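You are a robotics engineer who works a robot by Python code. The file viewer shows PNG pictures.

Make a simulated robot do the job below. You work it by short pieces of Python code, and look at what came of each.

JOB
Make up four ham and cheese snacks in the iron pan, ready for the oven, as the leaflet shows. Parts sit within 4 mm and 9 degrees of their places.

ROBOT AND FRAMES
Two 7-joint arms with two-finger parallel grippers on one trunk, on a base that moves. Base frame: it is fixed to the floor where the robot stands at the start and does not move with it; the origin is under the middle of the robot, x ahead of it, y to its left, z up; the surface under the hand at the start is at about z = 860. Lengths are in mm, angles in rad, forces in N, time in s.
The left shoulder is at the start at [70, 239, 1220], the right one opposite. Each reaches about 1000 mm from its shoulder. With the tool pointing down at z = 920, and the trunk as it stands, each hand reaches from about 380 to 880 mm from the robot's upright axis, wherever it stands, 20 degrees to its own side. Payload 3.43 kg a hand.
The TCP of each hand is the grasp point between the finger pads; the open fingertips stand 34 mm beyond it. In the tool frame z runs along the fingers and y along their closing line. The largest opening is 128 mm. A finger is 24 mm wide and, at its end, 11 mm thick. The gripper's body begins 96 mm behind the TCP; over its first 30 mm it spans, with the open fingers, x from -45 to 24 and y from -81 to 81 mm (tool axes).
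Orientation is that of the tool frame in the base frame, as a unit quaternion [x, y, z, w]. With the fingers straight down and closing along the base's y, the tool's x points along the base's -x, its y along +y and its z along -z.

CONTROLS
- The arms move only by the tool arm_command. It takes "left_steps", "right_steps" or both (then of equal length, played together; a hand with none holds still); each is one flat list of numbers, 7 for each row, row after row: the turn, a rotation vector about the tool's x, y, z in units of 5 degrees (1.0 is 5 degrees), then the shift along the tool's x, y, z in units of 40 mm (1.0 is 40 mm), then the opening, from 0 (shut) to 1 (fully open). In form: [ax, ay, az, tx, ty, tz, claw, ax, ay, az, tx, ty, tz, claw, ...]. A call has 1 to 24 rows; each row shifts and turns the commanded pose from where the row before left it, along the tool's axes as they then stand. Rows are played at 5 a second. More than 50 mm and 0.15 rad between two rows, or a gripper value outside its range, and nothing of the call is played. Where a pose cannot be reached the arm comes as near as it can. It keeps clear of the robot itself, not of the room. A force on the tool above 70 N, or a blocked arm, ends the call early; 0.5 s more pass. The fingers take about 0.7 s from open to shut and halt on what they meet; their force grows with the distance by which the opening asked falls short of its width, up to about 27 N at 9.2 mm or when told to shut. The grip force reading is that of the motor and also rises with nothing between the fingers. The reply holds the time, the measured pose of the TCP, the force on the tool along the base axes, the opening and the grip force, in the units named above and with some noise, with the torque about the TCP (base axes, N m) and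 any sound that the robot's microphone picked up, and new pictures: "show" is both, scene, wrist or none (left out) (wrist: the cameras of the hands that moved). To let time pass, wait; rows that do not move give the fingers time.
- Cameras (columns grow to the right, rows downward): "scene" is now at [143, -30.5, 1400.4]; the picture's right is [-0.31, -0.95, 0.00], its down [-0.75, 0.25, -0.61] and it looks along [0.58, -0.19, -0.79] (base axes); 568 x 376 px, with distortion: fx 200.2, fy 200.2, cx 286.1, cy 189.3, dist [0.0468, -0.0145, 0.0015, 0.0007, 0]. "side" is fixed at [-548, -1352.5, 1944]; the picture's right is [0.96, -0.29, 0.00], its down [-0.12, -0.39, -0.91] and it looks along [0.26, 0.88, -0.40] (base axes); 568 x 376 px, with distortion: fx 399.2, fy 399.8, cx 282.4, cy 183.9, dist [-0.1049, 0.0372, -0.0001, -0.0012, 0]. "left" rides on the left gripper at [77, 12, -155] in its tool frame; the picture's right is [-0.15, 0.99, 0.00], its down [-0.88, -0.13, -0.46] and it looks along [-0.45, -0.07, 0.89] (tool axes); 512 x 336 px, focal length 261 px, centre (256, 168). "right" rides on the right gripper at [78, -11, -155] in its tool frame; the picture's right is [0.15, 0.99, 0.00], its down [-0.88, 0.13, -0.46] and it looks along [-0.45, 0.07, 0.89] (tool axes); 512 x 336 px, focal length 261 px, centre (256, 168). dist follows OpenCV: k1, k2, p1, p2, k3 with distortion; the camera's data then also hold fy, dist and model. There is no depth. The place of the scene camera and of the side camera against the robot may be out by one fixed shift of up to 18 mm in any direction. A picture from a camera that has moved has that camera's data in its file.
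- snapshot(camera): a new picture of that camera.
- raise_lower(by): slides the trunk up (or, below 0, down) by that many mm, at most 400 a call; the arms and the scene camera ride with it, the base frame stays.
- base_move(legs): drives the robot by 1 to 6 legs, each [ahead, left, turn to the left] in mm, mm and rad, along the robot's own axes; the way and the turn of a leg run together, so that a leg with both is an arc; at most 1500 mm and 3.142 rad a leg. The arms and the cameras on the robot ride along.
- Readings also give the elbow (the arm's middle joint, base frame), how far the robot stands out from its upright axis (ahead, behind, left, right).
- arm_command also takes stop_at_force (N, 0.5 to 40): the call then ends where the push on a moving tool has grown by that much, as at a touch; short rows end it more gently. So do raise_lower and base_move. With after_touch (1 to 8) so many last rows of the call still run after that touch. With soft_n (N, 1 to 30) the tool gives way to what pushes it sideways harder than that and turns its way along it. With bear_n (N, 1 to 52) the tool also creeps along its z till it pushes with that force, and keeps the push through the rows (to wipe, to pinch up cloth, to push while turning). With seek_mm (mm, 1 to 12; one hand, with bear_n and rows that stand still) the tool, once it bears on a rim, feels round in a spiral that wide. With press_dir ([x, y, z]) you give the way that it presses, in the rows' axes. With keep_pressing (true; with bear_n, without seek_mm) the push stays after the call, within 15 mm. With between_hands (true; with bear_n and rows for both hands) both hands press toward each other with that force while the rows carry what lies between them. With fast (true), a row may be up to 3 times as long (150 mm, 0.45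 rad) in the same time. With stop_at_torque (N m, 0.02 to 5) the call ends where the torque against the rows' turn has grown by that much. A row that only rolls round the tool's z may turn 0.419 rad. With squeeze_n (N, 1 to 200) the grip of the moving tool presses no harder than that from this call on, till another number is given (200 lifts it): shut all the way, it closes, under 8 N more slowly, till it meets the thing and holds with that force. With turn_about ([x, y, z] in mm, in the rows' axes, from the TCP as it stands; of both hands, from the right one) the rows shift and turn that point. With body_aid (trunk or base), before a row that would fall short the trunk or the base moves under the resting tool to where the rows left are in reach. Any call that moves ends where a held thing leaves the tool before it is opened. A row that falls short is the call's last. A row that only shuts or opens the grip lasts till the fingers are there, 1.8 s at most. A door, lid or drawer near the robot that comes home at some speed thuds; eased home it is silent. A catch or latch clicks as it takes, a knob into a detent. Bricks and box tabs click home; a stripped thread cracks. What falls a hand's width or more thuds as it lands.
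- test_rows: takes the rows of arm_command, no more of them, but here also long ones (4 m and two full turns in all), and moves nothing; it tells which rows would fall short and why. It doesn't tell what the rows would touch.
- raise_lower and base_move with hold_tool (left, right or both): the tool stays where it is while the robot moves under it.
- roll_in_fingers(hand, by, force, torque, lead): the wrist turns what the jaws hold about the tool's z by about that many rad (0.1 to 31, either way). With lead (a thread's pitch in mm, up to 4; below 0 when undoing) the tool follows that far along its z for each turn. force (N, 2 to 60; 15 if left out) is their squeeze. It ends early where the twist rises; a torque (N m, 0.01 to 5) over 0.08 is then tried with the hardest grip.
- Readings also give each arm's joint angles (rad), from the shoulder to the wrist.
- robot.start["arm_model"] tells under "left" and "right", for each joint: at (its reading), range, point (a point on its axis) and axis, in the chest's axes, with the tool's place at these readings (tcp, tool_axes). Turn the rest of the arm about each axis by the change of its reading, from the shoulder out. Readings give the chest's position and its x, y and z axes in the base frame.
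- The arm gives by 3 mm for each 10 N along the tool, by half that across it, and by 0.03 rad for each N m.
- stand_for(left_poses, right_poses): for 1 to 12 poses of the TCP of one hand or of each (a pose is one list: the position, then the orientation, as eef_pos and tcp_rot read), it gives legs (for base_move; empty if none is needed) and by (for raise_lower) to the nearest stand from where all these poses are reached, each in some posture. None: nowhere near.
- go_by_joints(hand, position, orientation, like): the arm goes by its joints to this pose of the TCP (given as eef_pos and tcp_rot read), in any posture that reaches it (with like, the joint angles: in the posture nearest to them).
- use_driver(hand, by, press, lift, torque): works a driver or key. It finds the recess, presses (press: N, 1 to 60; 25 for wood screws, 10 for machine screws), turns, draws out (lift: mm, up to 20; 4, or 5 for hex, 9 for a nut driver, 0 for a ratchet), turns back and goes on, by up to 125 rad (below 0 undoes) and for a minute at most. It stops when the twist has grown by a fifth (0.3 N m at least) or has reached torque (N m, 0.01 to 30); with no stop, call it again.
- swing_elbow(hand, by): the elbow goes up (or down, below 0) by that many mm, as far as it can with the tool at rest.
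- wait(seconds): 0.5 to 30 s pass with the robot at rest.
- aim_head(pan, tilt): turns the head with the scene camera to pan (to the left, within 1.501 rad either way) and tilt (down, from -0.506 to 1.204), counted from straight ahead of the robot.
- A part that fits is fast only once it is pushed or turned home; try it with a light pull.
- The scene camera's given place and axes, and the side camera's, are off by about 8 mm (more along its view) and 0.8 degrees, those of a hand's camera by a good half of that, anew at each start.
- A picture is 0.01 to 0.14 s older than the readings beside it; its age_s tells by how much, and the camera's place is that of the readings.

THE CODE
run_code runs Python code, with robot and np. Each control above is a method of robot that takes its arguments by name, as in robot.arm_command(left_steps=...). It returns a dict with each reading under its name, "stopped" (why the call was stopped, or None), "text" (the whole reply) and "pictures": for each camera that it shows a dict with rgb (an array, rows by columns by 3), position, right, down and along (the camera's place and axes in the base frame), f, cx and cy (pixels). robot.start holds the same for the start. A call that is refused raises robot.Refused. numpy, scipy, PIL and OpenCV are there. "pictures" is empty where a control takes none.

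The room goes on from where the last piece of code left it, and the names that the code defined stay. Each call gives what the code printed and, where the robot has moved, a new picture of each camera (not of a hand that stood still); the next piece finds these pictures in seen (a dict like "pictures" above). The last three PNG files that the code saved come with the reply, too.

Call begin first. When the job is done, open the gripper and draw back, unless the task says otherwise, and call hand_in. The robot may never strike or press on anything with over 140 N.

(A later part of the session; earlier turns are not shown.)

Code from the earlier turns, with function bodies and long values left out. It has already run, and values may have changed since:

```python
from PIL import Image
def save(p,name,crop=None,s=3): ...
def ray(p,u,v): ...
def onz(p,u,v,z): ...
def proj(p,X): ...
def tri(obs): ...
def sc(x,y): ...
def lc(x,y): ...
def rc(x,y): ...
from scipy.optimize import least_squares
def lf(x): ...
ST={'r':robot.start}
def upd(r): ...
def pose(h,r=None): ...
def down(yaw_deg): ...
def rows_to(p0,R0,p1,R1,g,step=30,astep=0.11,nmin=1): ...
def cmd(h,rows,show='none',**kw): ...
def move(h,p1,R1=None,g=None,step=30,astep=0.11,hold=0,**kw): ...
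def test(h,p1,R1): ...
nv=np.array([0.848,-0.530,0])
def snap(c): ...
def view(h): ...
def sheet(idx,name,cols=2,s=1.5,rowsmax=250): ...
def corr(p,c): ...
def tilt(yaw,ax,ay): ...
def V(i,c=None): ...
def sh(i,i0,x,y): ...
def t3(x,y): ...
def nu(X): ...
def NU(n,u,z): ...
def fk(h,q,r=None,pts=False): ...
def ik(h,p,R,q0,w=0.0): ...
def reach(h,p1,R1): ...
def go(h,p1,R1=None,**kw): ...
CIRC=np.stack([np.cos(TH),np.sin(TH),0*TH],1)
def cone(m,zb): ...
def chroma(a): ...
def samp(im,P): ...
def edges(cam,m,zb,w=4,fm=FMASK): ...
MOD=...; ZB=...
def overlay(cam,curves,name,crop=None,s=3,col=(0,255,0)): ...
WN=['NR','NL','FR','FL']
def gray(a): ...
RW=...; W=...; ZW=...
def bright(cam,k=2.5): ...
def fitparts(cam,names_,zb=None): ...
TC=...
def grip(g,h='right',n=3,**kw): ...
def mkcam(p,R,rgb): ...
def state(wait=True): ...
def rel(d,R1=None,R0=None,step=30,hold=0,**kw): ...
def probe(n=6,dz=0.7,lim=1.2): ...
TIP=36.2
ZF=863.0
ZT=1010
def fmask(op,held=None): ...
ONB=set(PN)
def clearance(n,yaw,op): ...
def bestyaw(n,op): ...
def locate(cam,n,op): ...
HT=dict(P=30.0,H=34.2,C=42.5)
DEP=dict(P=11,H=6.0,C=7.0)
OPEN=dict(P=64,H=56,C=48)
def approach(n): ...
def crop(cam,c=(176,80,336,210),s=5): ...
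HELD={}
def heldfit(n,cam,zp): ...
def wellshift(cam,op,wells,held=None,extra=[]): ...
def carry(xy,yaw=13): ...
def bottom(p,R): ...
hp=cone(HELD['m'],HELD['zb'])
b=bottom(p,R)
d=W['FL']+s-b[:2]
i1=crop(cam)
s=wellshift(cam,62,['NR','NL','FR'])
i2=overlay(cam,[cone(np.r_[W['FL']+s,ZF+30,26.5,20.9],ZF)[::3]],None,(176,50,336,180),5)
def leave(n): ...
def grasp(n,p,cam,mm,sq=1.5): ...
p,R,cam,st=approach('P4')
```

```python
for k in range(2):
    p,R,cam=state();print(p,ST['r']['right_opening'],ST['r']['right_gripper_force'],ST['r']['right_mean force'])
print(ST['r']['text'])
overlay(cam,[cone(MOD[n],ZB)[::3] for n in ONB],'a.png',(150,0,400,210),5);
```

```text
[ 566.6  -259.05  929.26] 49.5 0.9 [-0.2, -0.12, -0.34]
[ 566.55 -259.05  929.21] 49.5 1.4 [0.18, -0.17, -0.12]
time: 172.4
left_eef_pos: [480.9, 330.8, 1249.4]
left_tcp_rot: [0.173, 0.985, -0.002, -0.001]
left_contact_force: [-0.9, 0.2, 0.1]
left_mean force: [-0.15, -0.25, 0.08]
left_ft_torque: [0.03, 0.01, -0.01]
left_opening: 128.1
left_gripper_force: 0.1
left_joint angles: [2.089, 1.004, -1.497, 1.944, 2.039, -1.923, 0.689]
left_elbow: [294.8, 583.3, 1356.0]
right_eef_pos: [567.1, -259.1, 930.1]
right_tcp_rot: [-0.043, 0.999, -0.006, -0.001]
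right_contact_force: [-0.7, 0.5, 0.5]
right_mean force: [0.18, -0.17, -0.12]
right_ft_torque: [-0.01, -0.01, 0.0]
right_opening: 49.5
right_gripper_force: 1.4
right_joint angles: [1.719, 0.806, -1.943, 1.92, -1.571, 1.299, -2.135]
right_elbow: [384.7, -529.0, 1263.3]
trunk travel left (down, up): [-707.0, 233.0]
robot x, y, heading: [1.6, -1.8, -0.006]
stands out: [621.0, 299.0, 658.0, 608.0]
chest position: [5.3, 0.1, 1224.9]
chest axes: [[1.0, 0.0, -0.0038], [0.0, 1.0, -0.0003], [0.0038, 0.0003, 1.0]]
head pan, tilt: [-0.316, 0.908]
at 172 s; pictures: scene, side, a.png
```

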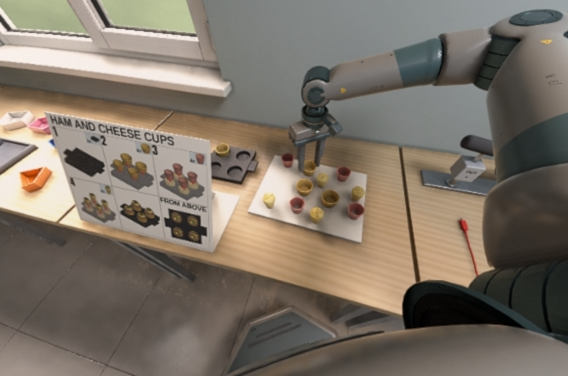

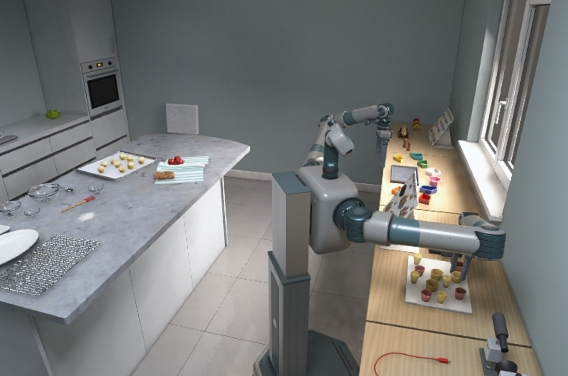

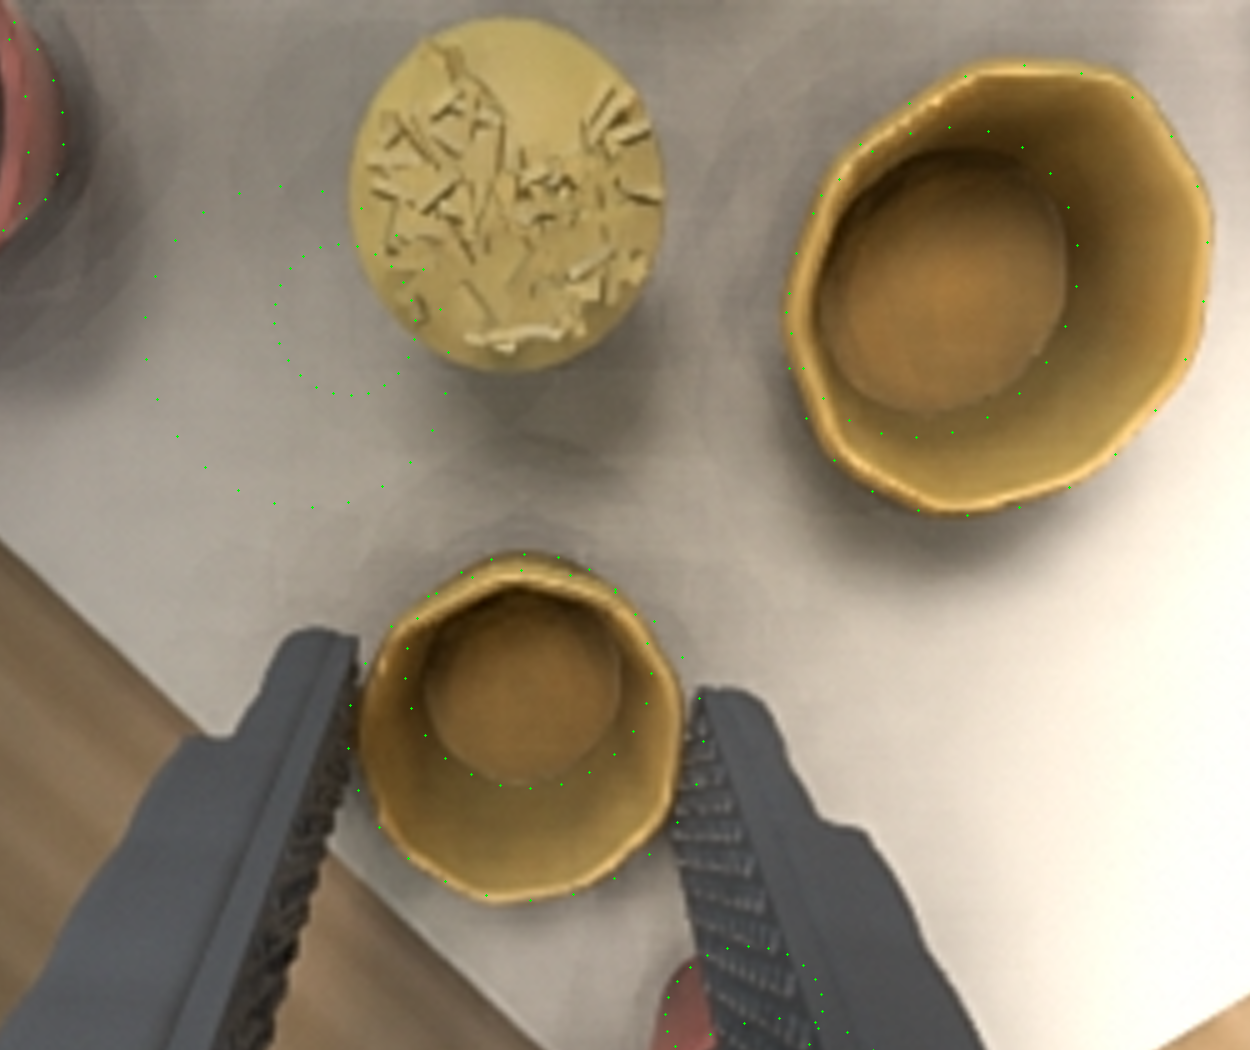

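```python
grip(64/128,n=3,squeeze_n=3)
p,R,cam=state();i1=crop(cam)
X=onz(cam,150+507/5-.5,195/5-.5,912.3);print('C4 top about',X)
MOD['C4'][:2]=X[:2]
rel([0,0,60],step=15)
go('right',[480,-225,1060],down(-32),g=1.0)
def survey(names_=None):
    p,R,cam=state()
    for n in sorted(names_ or ONB): 
        xy=locate(cam,n,ST['r']['right_opening'])
        if n=='C4': MOD[n][:2]=xy
    return cam
cam=survey()
overlay(cam,[cone(MOD[n],ZB)[::3] for n in ONB],'a.png',(60,0,512,230),3.5);Image.fromarray(i1).save('b.png')
```

```text
opening 63.5 gf 0.1 F [0.3, -0.2, -0.3]
C4 top about [ 494.96 -278.45  912.3 ]
right at [ 482.3 -222.5 1061.8] err [2.3 2.5 1.8] aerr [-0.09 -0.33  0.31] F [-0.9, -0.2, 0.4] open 127.8
C1 seen at [473.84 -93.01] vs model [1.51 0.53] edges 45 rms 0.28
few edges 7
C3 seen at [ 413.65 -356.27] vs model [ 1.14 -0.32] edges 25 rms 0.22
C4 seen at [ 497.46 -277.7 ] vs model [2.49 0.75] edges 31 rms 0.31
H1 seen at [ 435.75 -167.93] vs model [1.66 0.48] edges 29 rms 0.37
H2 seen at [ 364.33 -322.2 ] vs model [0.88 0.03] edges 22 rms 0.37
H3 seen at [ 505.02 -357.31] vs model [1.08 0.12] edges 17 rms 0.3
H4 seen at [ 624.76 -201.38] vs model [1.78 0.23] edges 19 rms 0.26
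P2 seen at [ 494.08 -213.85] vs model [1.48 0.36] edges 12 rms 0.25
P3 seen at [ 428.27 -272.83] vs model [ 1.24 -0.24] edges 30 rms 0.37
P4 seen at [ 568.08 -258.09] vs model [2.07 0.49] edges 13 rms 0.3
at 178 s; pictures: scene, right, side, a.png, b.png
```

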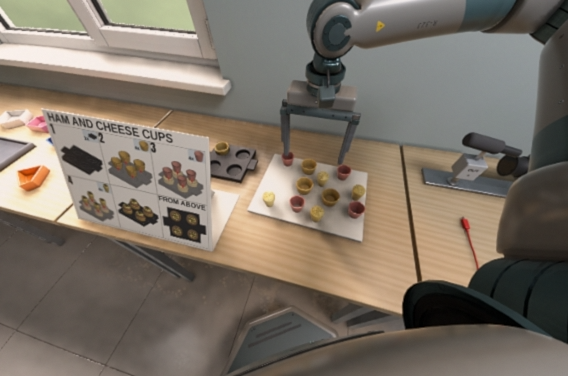

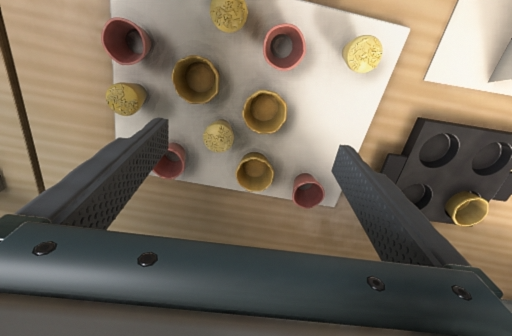

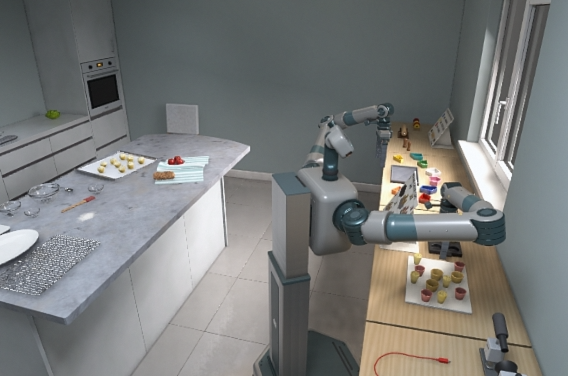

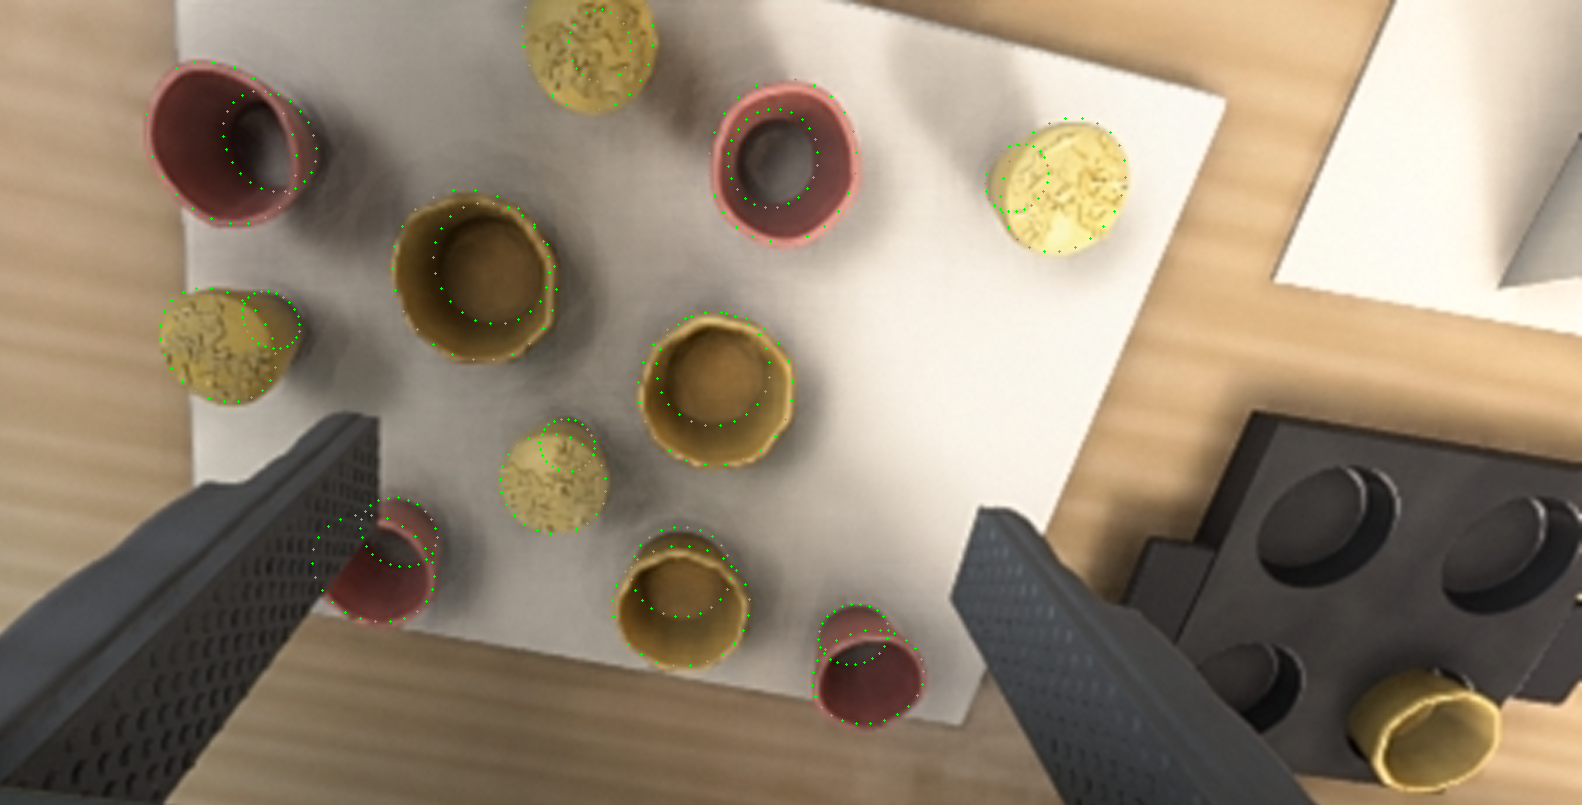

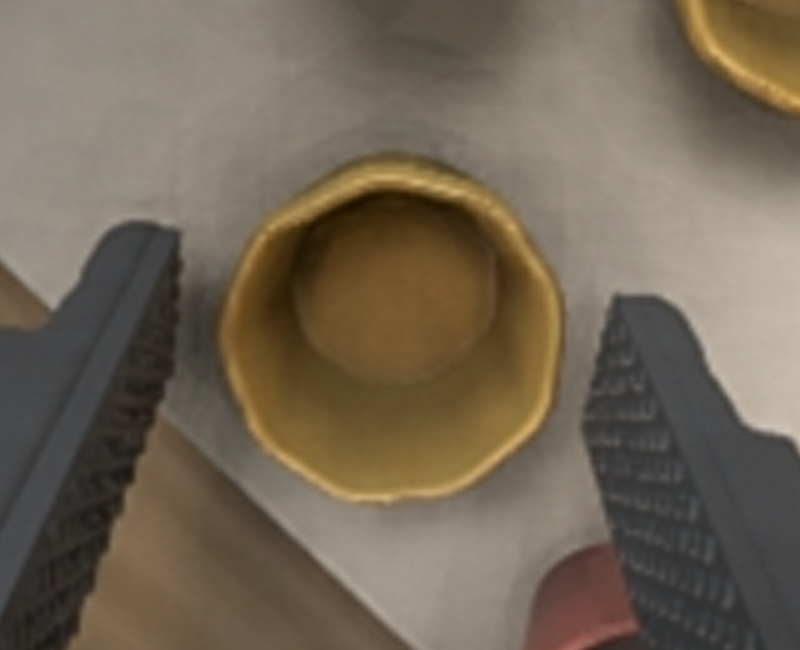

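```python
MOD['C4'][:2]-=[1.4,0.2]
def grasp(n,p,cam,sq=2.5):
    zp=p[2];i1=crop(cam)
    r=grip(0.0,n=3,squeeze_n=sq)
    for k in range(2):
        p,R,cam=state();print('closed',ST['r']['right_opening'],ST['r']['right_gripper_force'],ST['r']['right_mean force'])
    zp=(zp+p[2])/2;i2=crop(cam)
    if r['stopped']: Image.fromarray(np.hstack([i1,i2])).save('a.png');raise Exception('grip stopped')
    r=rel([0,0,12],step=3)
    p,R,cam=state();print('lifted',round(p[2]-zp,1),ST['r']['right_opening'],ST['r']['right_gripper_force'],ST['r']['right_mean force'])
    heldfit(n,cam,zp)
    c=dict(TC);c['rgb']=cam['rgb']
    Image.fromarray(np.hstack([i1[:,80:-80],i2[:,80:-80],overlay(c,[cone(HELD['m'],HELD['zb'])[::3]],None,(176,80,336,210),5)[:,80:-80]])).save('a.png')
    if r['stopped']: raise Exception('lift stopped')
p,R,cam,st=approach('P4')
if not st: grasp('P4',p,cam)
```

```text
P4 yaw 5 clearance 27.4
right at [ 565.3 -259.4 1008.5] err [-0.71 -0.81 -1.5 ] aerr [ 0.1   0.35 -0.19] F [-0.7, -0.5, -0.2] open 97.7
P4 seen at [ 566.35 -259.21] vs model [ 0.34 -0.63] edges 17 rms 0.48
 off [ 1.27 -1.11]
P4 seen at [ 566.9 -258.9] vs model [ 0.89 -0.31] edges 21 rms 0.44
 off [-0.08  0.62]
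P4 seen at [ 566.05 -258.71] vs model [ 0.04 -0.13] edges 16 rms 0.5
down: off [0.15 0.46] depth 11.3 tilt [-0.2  -0.24] [0.32, -0.26, -0.02]
opening 49.6 gf 2.0 F [1.2, -0.2, -0.8]
closed 49.5 1.8 [-0.08, 0.1, 0.43]
closed 49.5 1.3 [0.3, 0.31, -0.18]
lifted 11.6 49.5 1.9 [0.31, 0.15, 0.24]
held P4 at [-0.48 -0.51 24.3 ] bottom 54.8 edges 9 rms 0.44
at 190 s; pictures: scene, right, side, a.png
```

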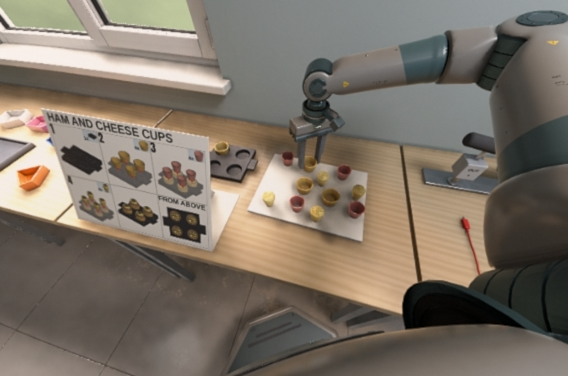

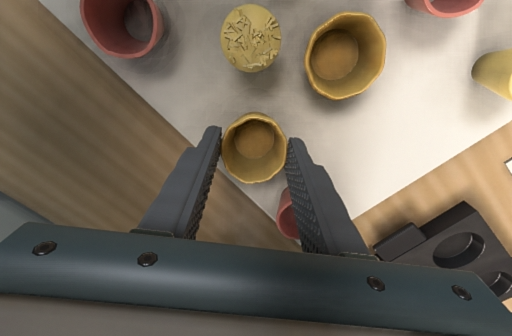

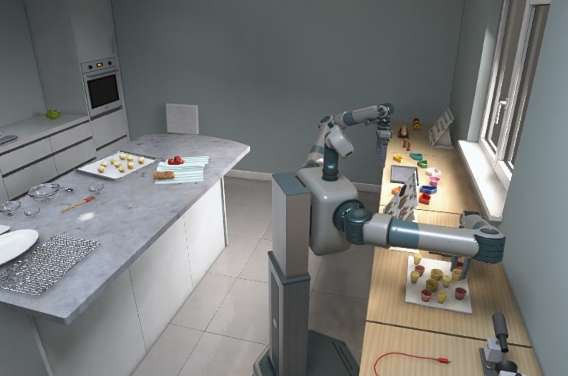

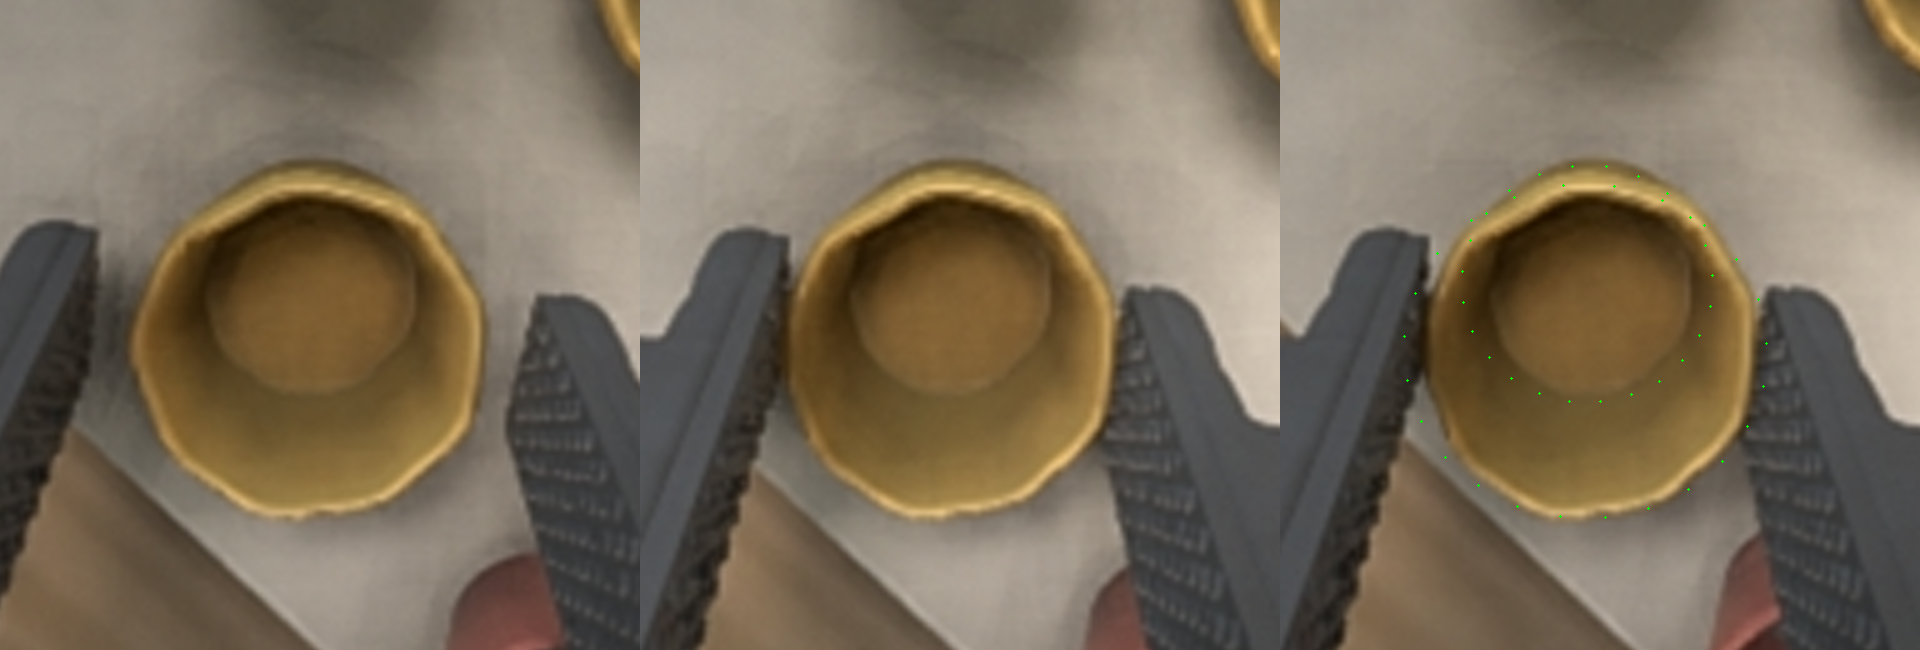

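```python
FILL={'FL':'P'}
def stack(w,s=np.zeros(2)):
    top=dict(P=(30,27.5),H=(38,27.5),C=(48,27.5))[FILL[w]]
    return cone(np.r_[W[w]+s,ZF+top[0],top[1],21],ZF)
def hoverP(w):
    HELD['m'][1]*=0.3
    carry(W[w]);p,R,cam=state()
    rel(np.r_[W[w],ZW+22]-bottom(p,R),down(13),R,step=12,stop_at_force=3)
    p,R,cam=state();hp=cone(HELD['m'],HELD['zb'])
    s=wellshift(cam,49,WN,hp,[stack(v) for v in FILL]);print('off',W[w]+s-bottom(p,R)[:2],bottom(p,R),ST['r']['right_opening'],ST['r']['right_gripper_force'])
    overlay(bright(cam,1.5),[np.r_[W[n]+s,ZW]+RW*CIRC[::2] for n in WN]+[p+R.apply(hp[::2])],'a.png',(110,0,400,220),4);
    return p,R,s
def setP(w,p,R,s):
    hp=cone(HELD['m'],HELD['zb']);ex=[stack(v) for v in FILL]
    b=bottom(p,R);r=rel(np.r_[W[w]+s-b[:2],ZF+4-b[2]],down(13),R,step=3,stop_at_force=1.8)
    for it in range(3):
        p,R,cam=state();s=wellshift(cam,49,WN,hp,ex);b=bottom(p,R);d=W[w]+s-b[:2];print('off',d,b,ST['r']['right_mean force'])
        if b[2]>ZF+8: raise Exception('stopped high')
        if np.abs(d).max()<0.6 or it==2: break
        rel(np.r_[d,0],down(13),R)
    r=rel([0,0,-(b[2]-ZF)-1.5],step=0.7,stop_at_force=1.2)
    p,R,cam=state();s=wellshift(cam,49,WN,hp,ex);b=bottom(p,R);d=W[w]+s-b[:2];print('down: off',d,b,ST['r']['right_mean force'],ST['r']['right_opening'])
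    i1=crop(cam)
    if b[2]>ZF+2: raise Exception('not down')
    grip(62/128,n=3);rel([0,0,30],step=6);ONB.discard(HELD['n']);FILL[w]='P'
    p,R,cam=state();s=wellshift(cam,62,WN,None,[stack(v) for v in FILL])
    i2=overlay(cam,[cone(np.r_[W[w]+s,ZF+30,26.5,20.9],ZF)[::3]],None,(176,50,336,180),5)
    Image.fromarray(np.hstack([i1,i2])).save('b.png')
p,R,s=hoverP('FR')
if np.abs(s).max()<2: setP('FR',p,R,s)
```

```text
right at [ 568.5 -256.6 1010.2] err [0.7 2.  0.2] aerr [0. 0. 0.] F [0.2, 0.5, -0.5] open 49.5
right at [ 708.8  -56.2 1009.6] err [-3.42 -0.51 -0.4 ] aerr [-0.1  -0.13  0.33] F [0.0, 0.6, 0.4] open 49.5
 wells shift [-0.62 -0.55] 173 0.39
off [-0.76  0.35] [712.35 -56.6  898.89] 49.5 1.7
 wells shift [-0.63  0.05] 144 0.33
off [-0.22  0.61] [711.82 -56.26 867.47] [0.25, 0.23, -0.53]
 wells shift [-0.63 -0.  ] 144 0.31
off [-0.18  0.26] [711.77 -55.96 867.37] [0.04, 0.06, -0.09]
STOPPED: stopped in row 8 (right hand): the force on the tool changed by as much as was asked; the commanded pose now lies on the row's line, as far along as the tool got
 wells shift [0.33 0.25] 144 0.33
down: off [0.25 0.33] [712.3  -55.78 863.57] [0.12, -0.23, 0.55] 49.6
opening 61.4 gf 0.1 F [-1.6, 0.3, 0.3]
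 wells shift [ 0.4  -0.06] 144 0.35
at 209 s; pictures: scene, right, side, a.png, b.png
```

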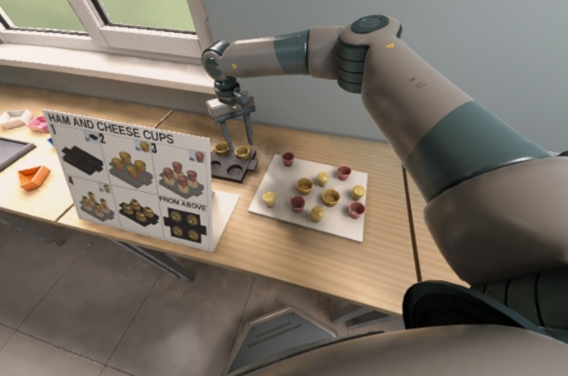

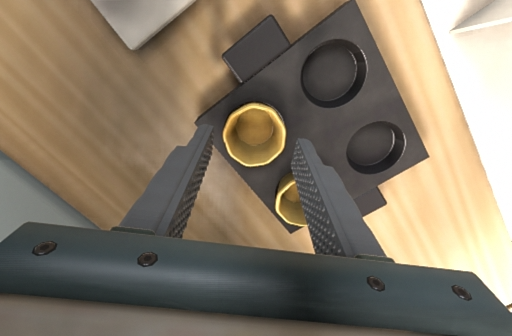

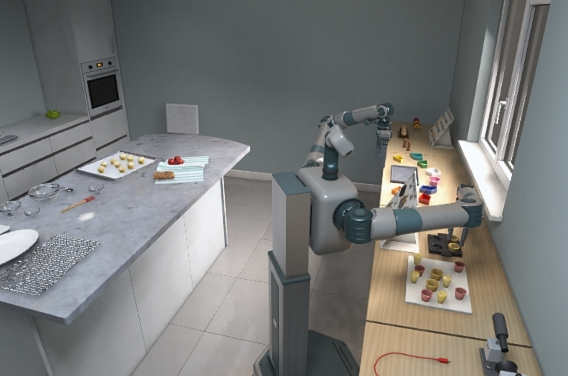

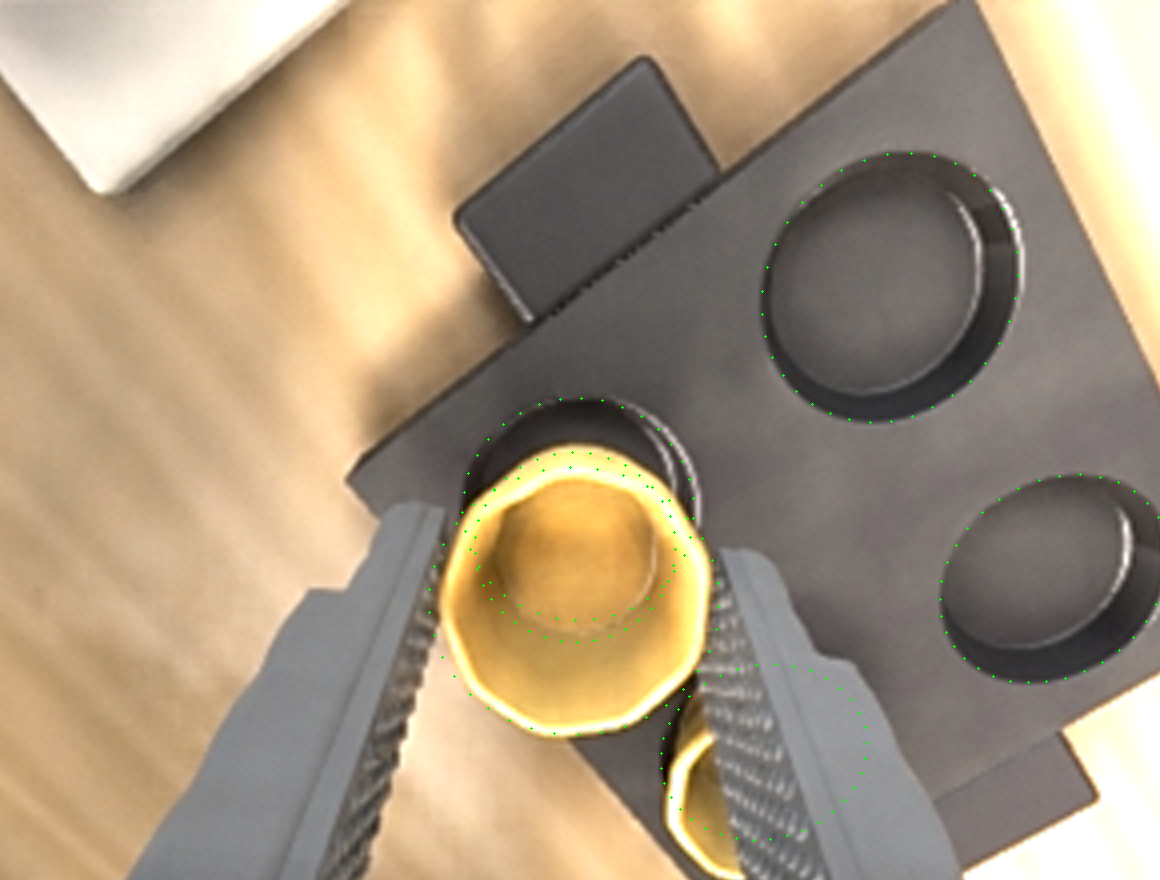

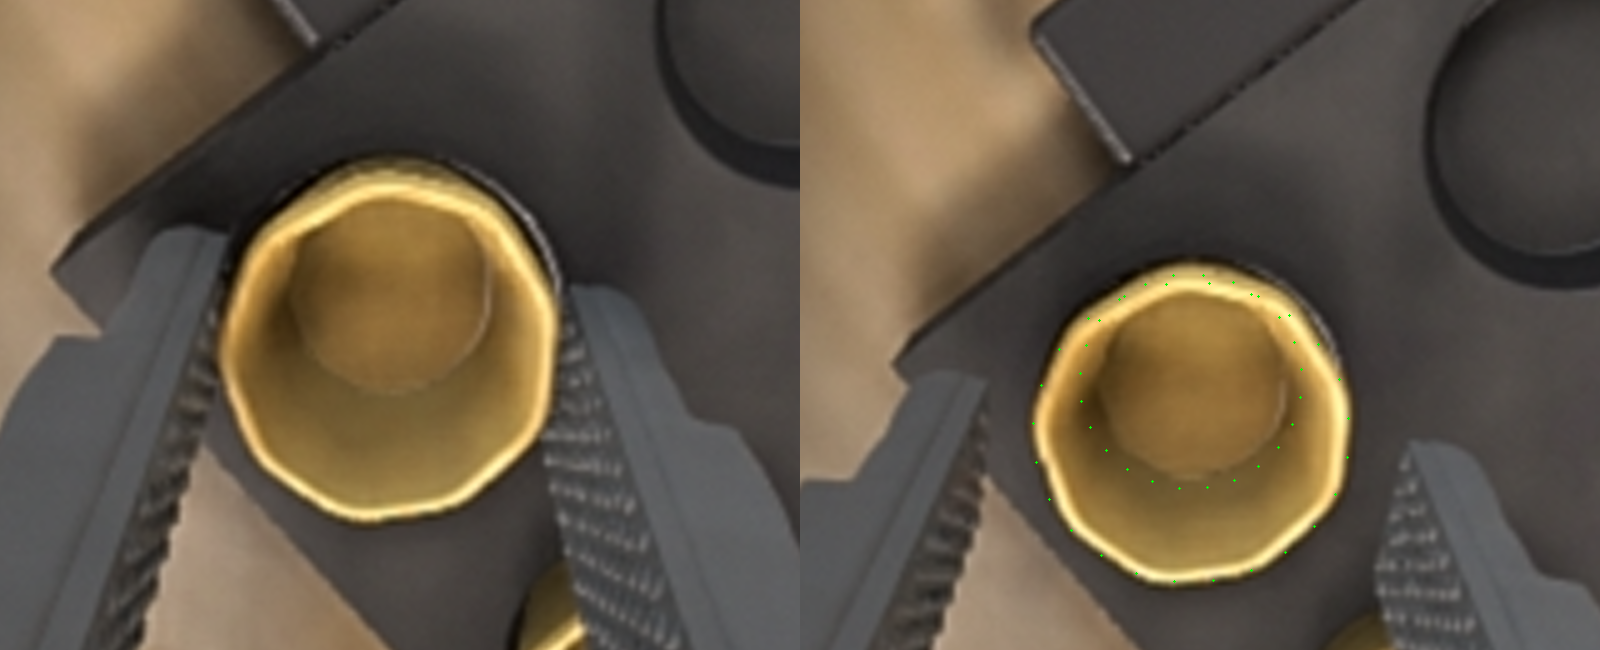

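```python
def locate2(cam,n,op,quiet=False):
    m=MOD[n].copy();fm=fmask(op)
    for it in range(3):
        e=edges(cam,m,ZB,w=4.5,fm=fm)
        if len(e)<8: return None
        r=least_squares(lambda x:np.r_[(proj(cam,cone(np.r_[x,m[2:]],ZB))@e[:,:2].T).max(0)-e[:,2],(x-MOD[n][:2])*0.5],m[:2],loss='soft_l1',f_scale=.7);m[:2]=r.x
    if not quiet: print(n,'vs model',m[:2]-MOD[n][:2],'edges',len(e),'rms',r.fun.std().round(2))
    return m[:2] if r.fun.std()<1.0 else None
def approach(n,yaw=None):
    k=n[0];op=OPEN[k]
    if yaw is None: yaw,cl=bestyaw(n,op)
    print(n,'yaw',yaw,'clearance',round(clearance(n,yaw,op),1))
    m=MOD[n];top=ZB+HT[k]
    go('right',[m[0],m[1],ZT],down(yaw),g=op/128,step=35)
    p,R,cam=state();overlay(cam,[cone(MOD[v],ZB)[::3] for v in ONB],'b.png',(60,0,460,230),2.5)
    if locate2(cam,n,op) is None: raise Exception('part not seen')
    rel(np.r_[m[:2],top+TIP+14]-p,down(yaw),R,step=20)
    for it in range(3):
        p,R,cam=state();xy=locate2(cam,n,op)
        if xy is None: raise Exception('part not seen')
        d=xy-(p+R.apply([0,0,TIP]))[:2];print(' off',d)
        if np.abs(d).max()<0.7 or it==2:break
        rel(np.r_[d,0],down(yaw),R)
    r=rel(np.r_[d,top-DEP[k]+TIP-p[2]],down(yaw),R,step=4,stop_at_force=2.5)
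    if r['stopped']: raise Exception('stopped on the way down')
    p,R,cam=state();xy=locate2(cam,n,op);t=p+R.apply([0,0,TIP]);print('down: off',None if xy is None else xy-t[:2],'depth',round(top-t[2],1),'tilt',np.degrees(R.apply([0,0,1])[:2]),ST['r']['right_mean force'])
    return p,R,cam
leave('P2');p,R,cam=approach('P2');grasp('P2',p,cam)
```

```text
right at [ 712.5  -55.9 1010.4] err [-1.1 -0.8  0.4] aerr [0. 0. 0.] F [-0.2, 0.4, 0.0] open 61.4
right at [ 607.  -143.  1010.5] err [0.68 0.1  0.5 ] aerr [-0.09 -0.24  0.44] F [0.8, -1.4, 0.9] open 61.4
P2 yaw -45 clearance 11.4
right at [ 492.9 -213.3 1009.5] err [ 0.3   0.91 -0.5 ] aerr [-0.04 -0.11 -0.28] F [0.2, 0.6, -0.4] open 63.7
P2 vs model [0.46 0.07] edges 27 rms 0.3
P2 vs model [-0.19 -0.44] edges 26 rms 0.31
 off [ 1.13 -0.57]
P2 vs model [-0.24 -0.76] edges 30 rms 0.37
 off [0.49 0.22]
P2 vs model [ 0.73 -1.53] edges 24 rms 0.39
down: off [-0.66 -1.27] depth 11.5 tilt [-0.04  0.12] [0.19, 0.49, 0.09]
opening 47.8 gf 8.2 F [0.2, 0.9, 0.9]
closed 45.6 12.1 [0.01, 0.16, 0.83]
closed 46.2 2.9 [0.09, 0.48, 0.14]
lifted 11.6 45.3 3.0 [0.16, 0.05, -0.2]
held P2 at [-0.43 -0.47 24.77] bottom 54.6 edges 12 rms 0.88
at 225 s; pictures: scene, right, side, b.png, a.png
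```

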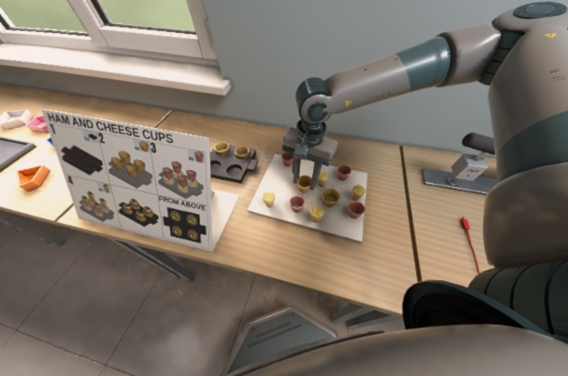

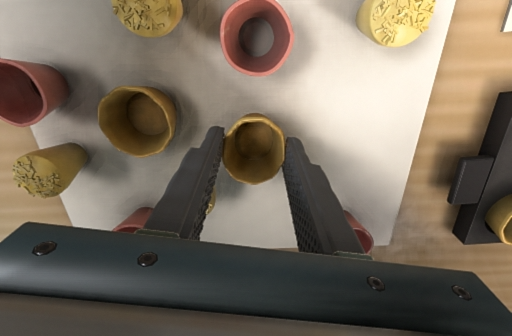

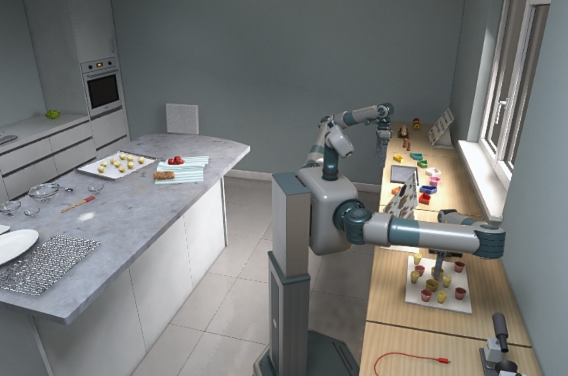

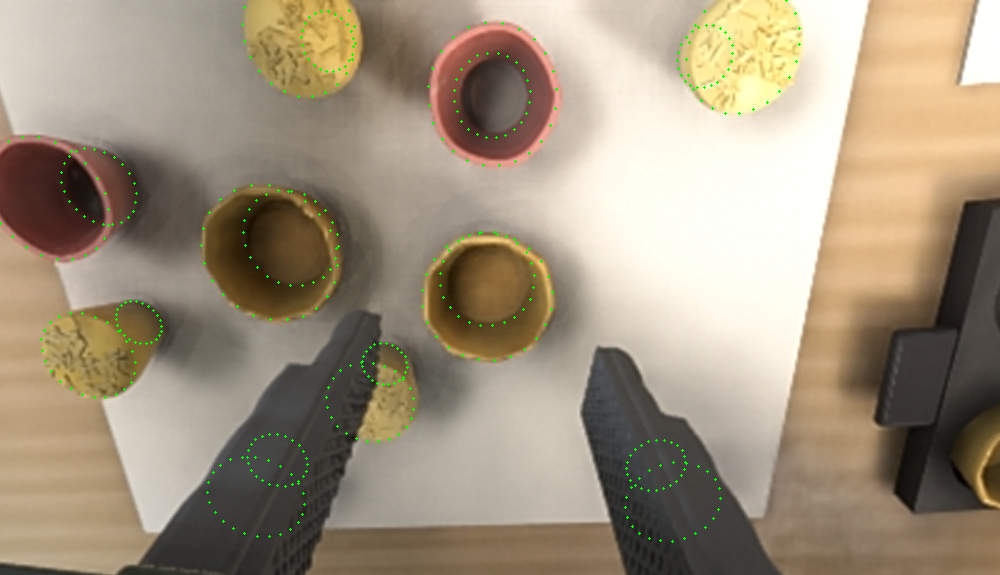

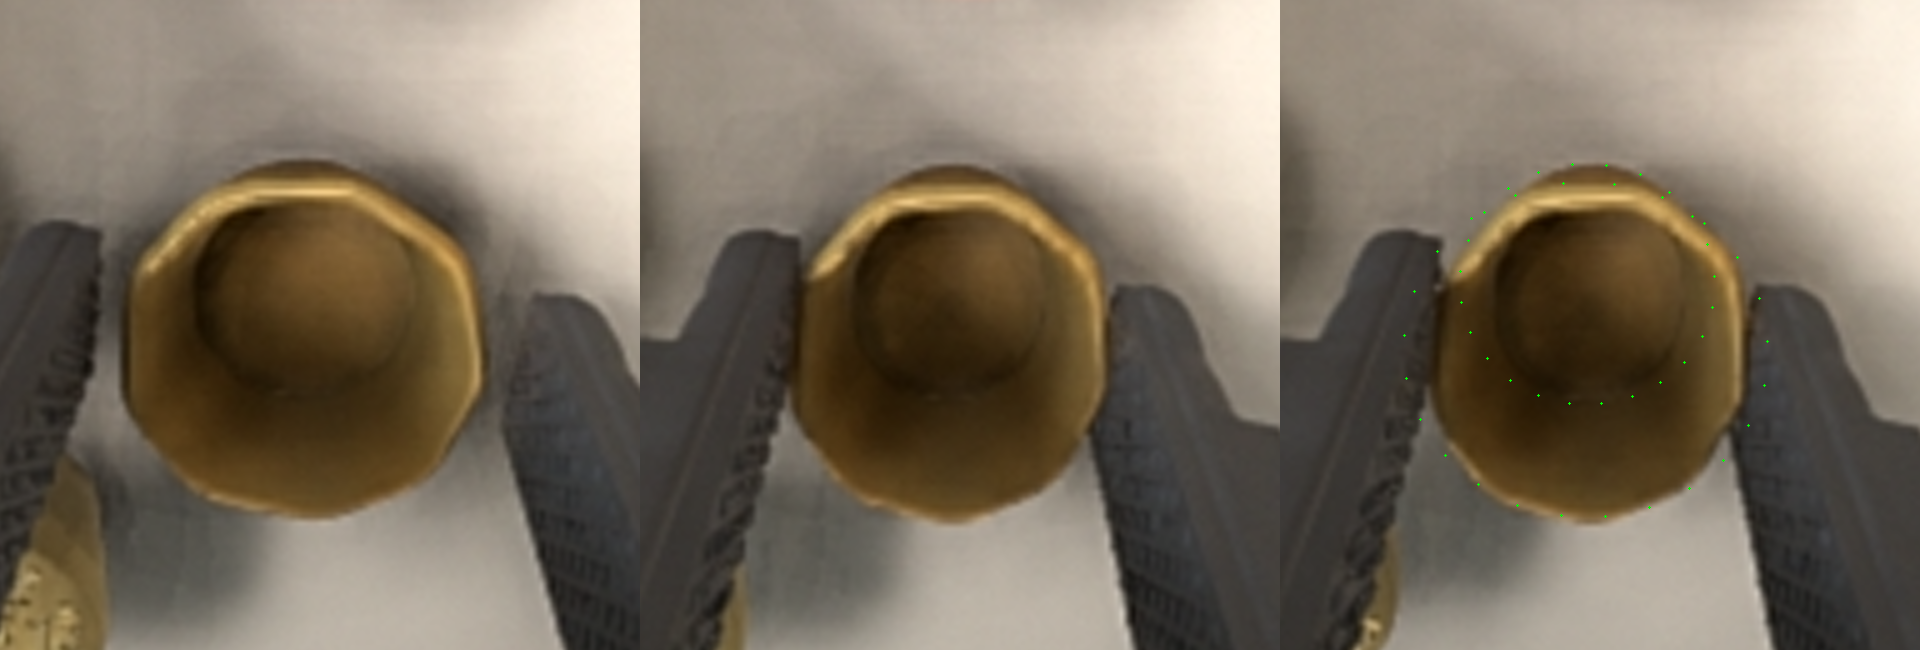

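```python
p,R,s=hoverP('NL')
if np.abs(s).max()<2: setP('NL',p,R,s)
```

```text
right at [ 495.  -212.4 1010.6] err [1.4 1.4 0.6] aerr [0. 0. 0.] F [0.3, -0.1, 0.2] open 45.3
right at [ 579.8 -185.9 1008.1] err [-0.02 -0.4  -1.9 ] aerr [-0.46 -0.05 -0.03] F [-0.4, 0.6, -0.3] open 45.3
right at [ 686.1   53.9 1010.4] err [-0.65 -0.7   0.4 ] aerr [0.34 0.04 0.21] F [-0.1, 0.0, -0.1] open 45.3
 wells shift [-0.04 -1.09] 101 0.41
off [-0.54  0.15] [687.24  53.35 900.77] 45.3 3.4
 wells shift [-0.53 -0.37] 72 0.2
off [-0.67  1.18] [686.89  53.05 866.89] [-0.01, 0.1, -0.44]
 wells shift [ 0.51 -0.63] 72 0.18
off [0.53 0.4 ] [686.73  53.57 866.38] [0.15, -0.49, -0.15]
STOPPED: stopped in row 7 (right hand): the force on the tool changed by as much as was asked; the commanded pose now lies on the row's line, as far along as the tool got
 wells shift [-1.33 -0.56] 72 0.24
down: off [0.18 0.17] [685.24  53.87 863.57] [0.81, -0.42, 1.93] 45.4
opening 61.7 gf 0.1 F [0.0, 1.0, 0.1]
 wells shift [-0.25 -1.19] 72 0.23
at 247 s; pictures: scene, right, side, a.png, b.png
```

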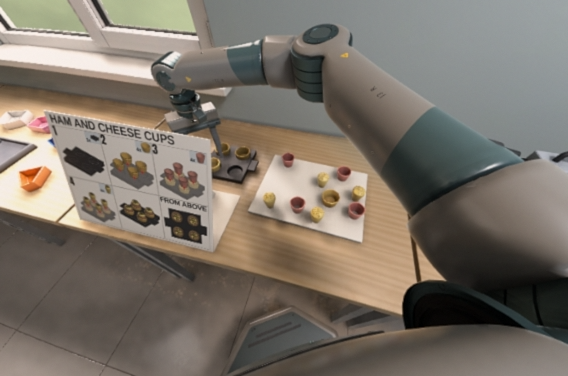

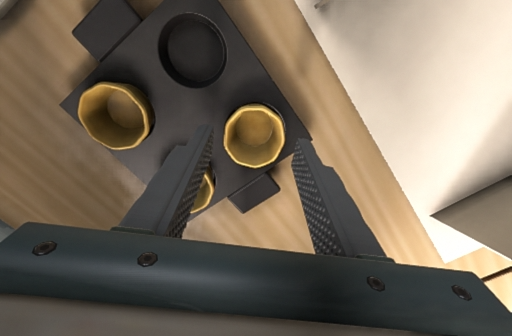

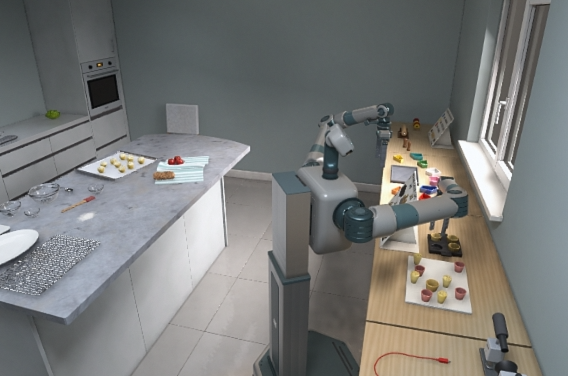

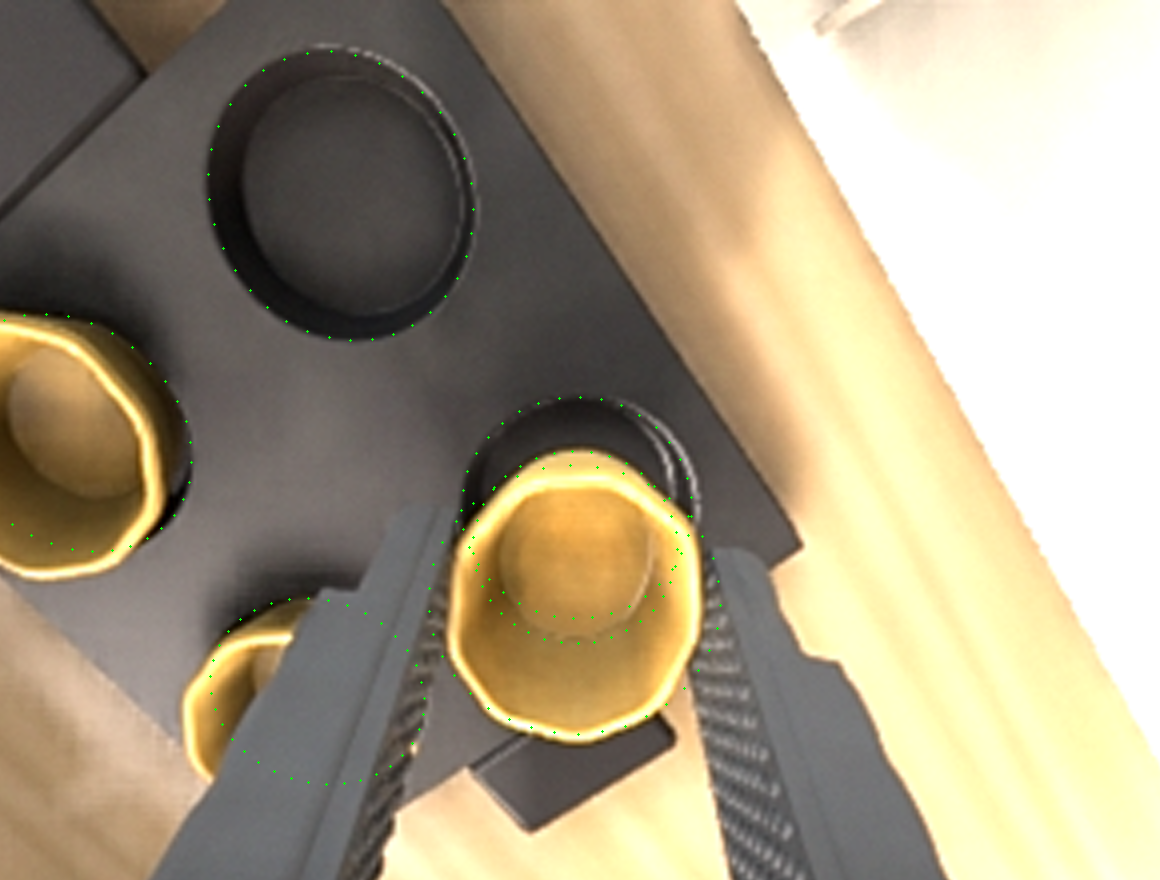

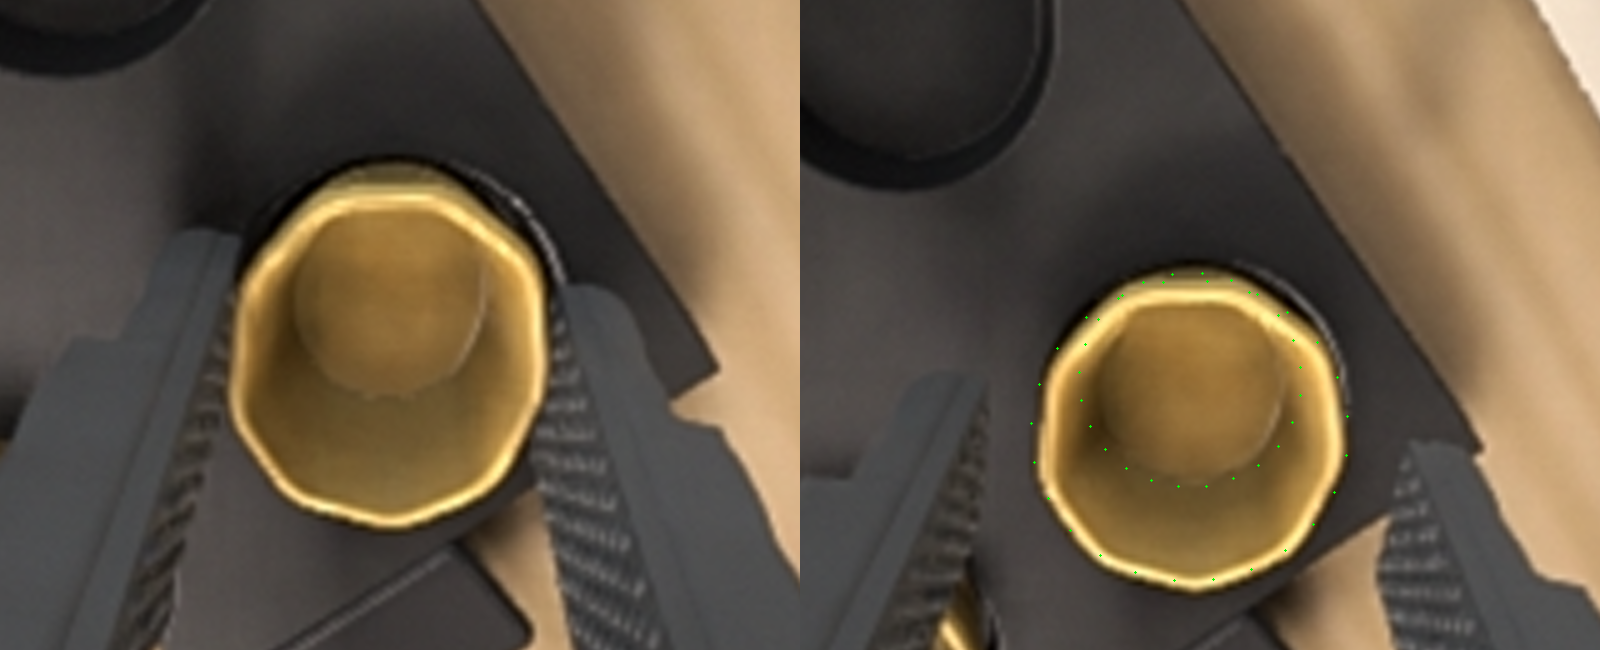

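```python
def grasp(n,p,cam,mm):
    zp=p[2];i1=crop(cam)
    for w in (mm+7,mm+3.5,mm):
        r=grip(w/128,n=2,squeeze_n=200)
        if r['stopped']: raise Exception('grip stopped')
    p,R,cam=state();print('closed',ST['r']['right_opening'],ST['r']['right_gripper_force'],ST['r']['right_mean force'])
    zp=(zp+p[2])/2;i2=crop(cam)
    r=rel([0,0,12],step=3)
    p,R,cam=state();print('lifted',round(p[2]-zp,1),ST['r']['right_opening'],ST['r']['right_gripper_force'],ST['r']['right_mean force'])
    heldfit(n,cam,zp)
    c=dict(TC);c['rgb']=cam['rgb']
    Image.fromarray(np.hstack([i1[:,80:-80],i2[:,80:-80],overlay(c,[cone(HELD['m'],HELD['zb'])[::3]],None,(176,80,336,210),5)[:,80:-80]])).save('a.png')
    if r['stopped']: raise Exception('lift stopped')
leave('P3');p,R,cam=approach('P3');grasp('P3',p,cam,49.5)
```

```text
right at [ 687.3   54.  1009.1] err [-0.7 -0.2 -0.9] aerr [ 0.01 -0.11  0.  ] F [0.1, -0.2, 0.2] open 61.7
right at [ 607.2 -141.8 1010.4] err [0.88 1.3  0.4 ] aerr [ 0.01 -0.11  0.44] F [0.3, -0.2, -0.6] open 61.7
P3 yaw -5 clearance 16.4
right at [ 427.9 -273.3 1011.2] err [ 0.87 -0.72  1.2 ] aerr [ 0.    0.11 -0.39] F [0.0, 0.0, 0.4] open 63.8
P3 vs model [ 1.05 -0.33] edges 40 rms 0.44
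P3 vs model [ 0.54 -0.49] edges 29 rms 0.46
 off [ 1.03 -1.  ]
P3 vs model [ 0.3  -0.58] edges 39 rms 0.43
 off [-0.58  0.34]
P3 vs model [-0.13 -0.01] edges 29 rms 0.55
down: off [ 1.   -0.92] depth 11.3 tilt [-0.42 -0.22] [0.05, -0.14, 0.19]
opening 56.7 gf 0.1 F [-0.1, -0.9, 0.4]
opening 53.0 gf 1.0 F [-0.5, -0.9, 0.3]
opening 50.0 gf 1.9 F [0.4, 0.7, 2.0]
closed 49.5 1.3 [0.2, 0.98, 1.57]
STOPPED: stopped in row 1 (right hand): the held thing left the tool; the commanded pose is now the measured one
lifted 1.5 49.3 1.1 [-0.32, 0.38, -0.2]
held P3 at [-0.71  0.5  24.3 ] bottom 54.6 edges 23 rms 0.49
Traceback (most recent call last):
  File "code39", line 15, in <module>
    leave('P3');p,R,cam=approach('P3');grasp('P3',p,cam,49.5)
                                       ~~~~~^^^^^^^^^^^^^^^^^
  File "code39", line 14, in grasp
    if r['stopped']: raise Exception('lift stopped')
                     ^^^^^^^^^^^^^^^^^^^^^^^^^^^^^^^
Exception: lift stopped
at 262 s; pictures: scene, right, side, b.png, a.png
```

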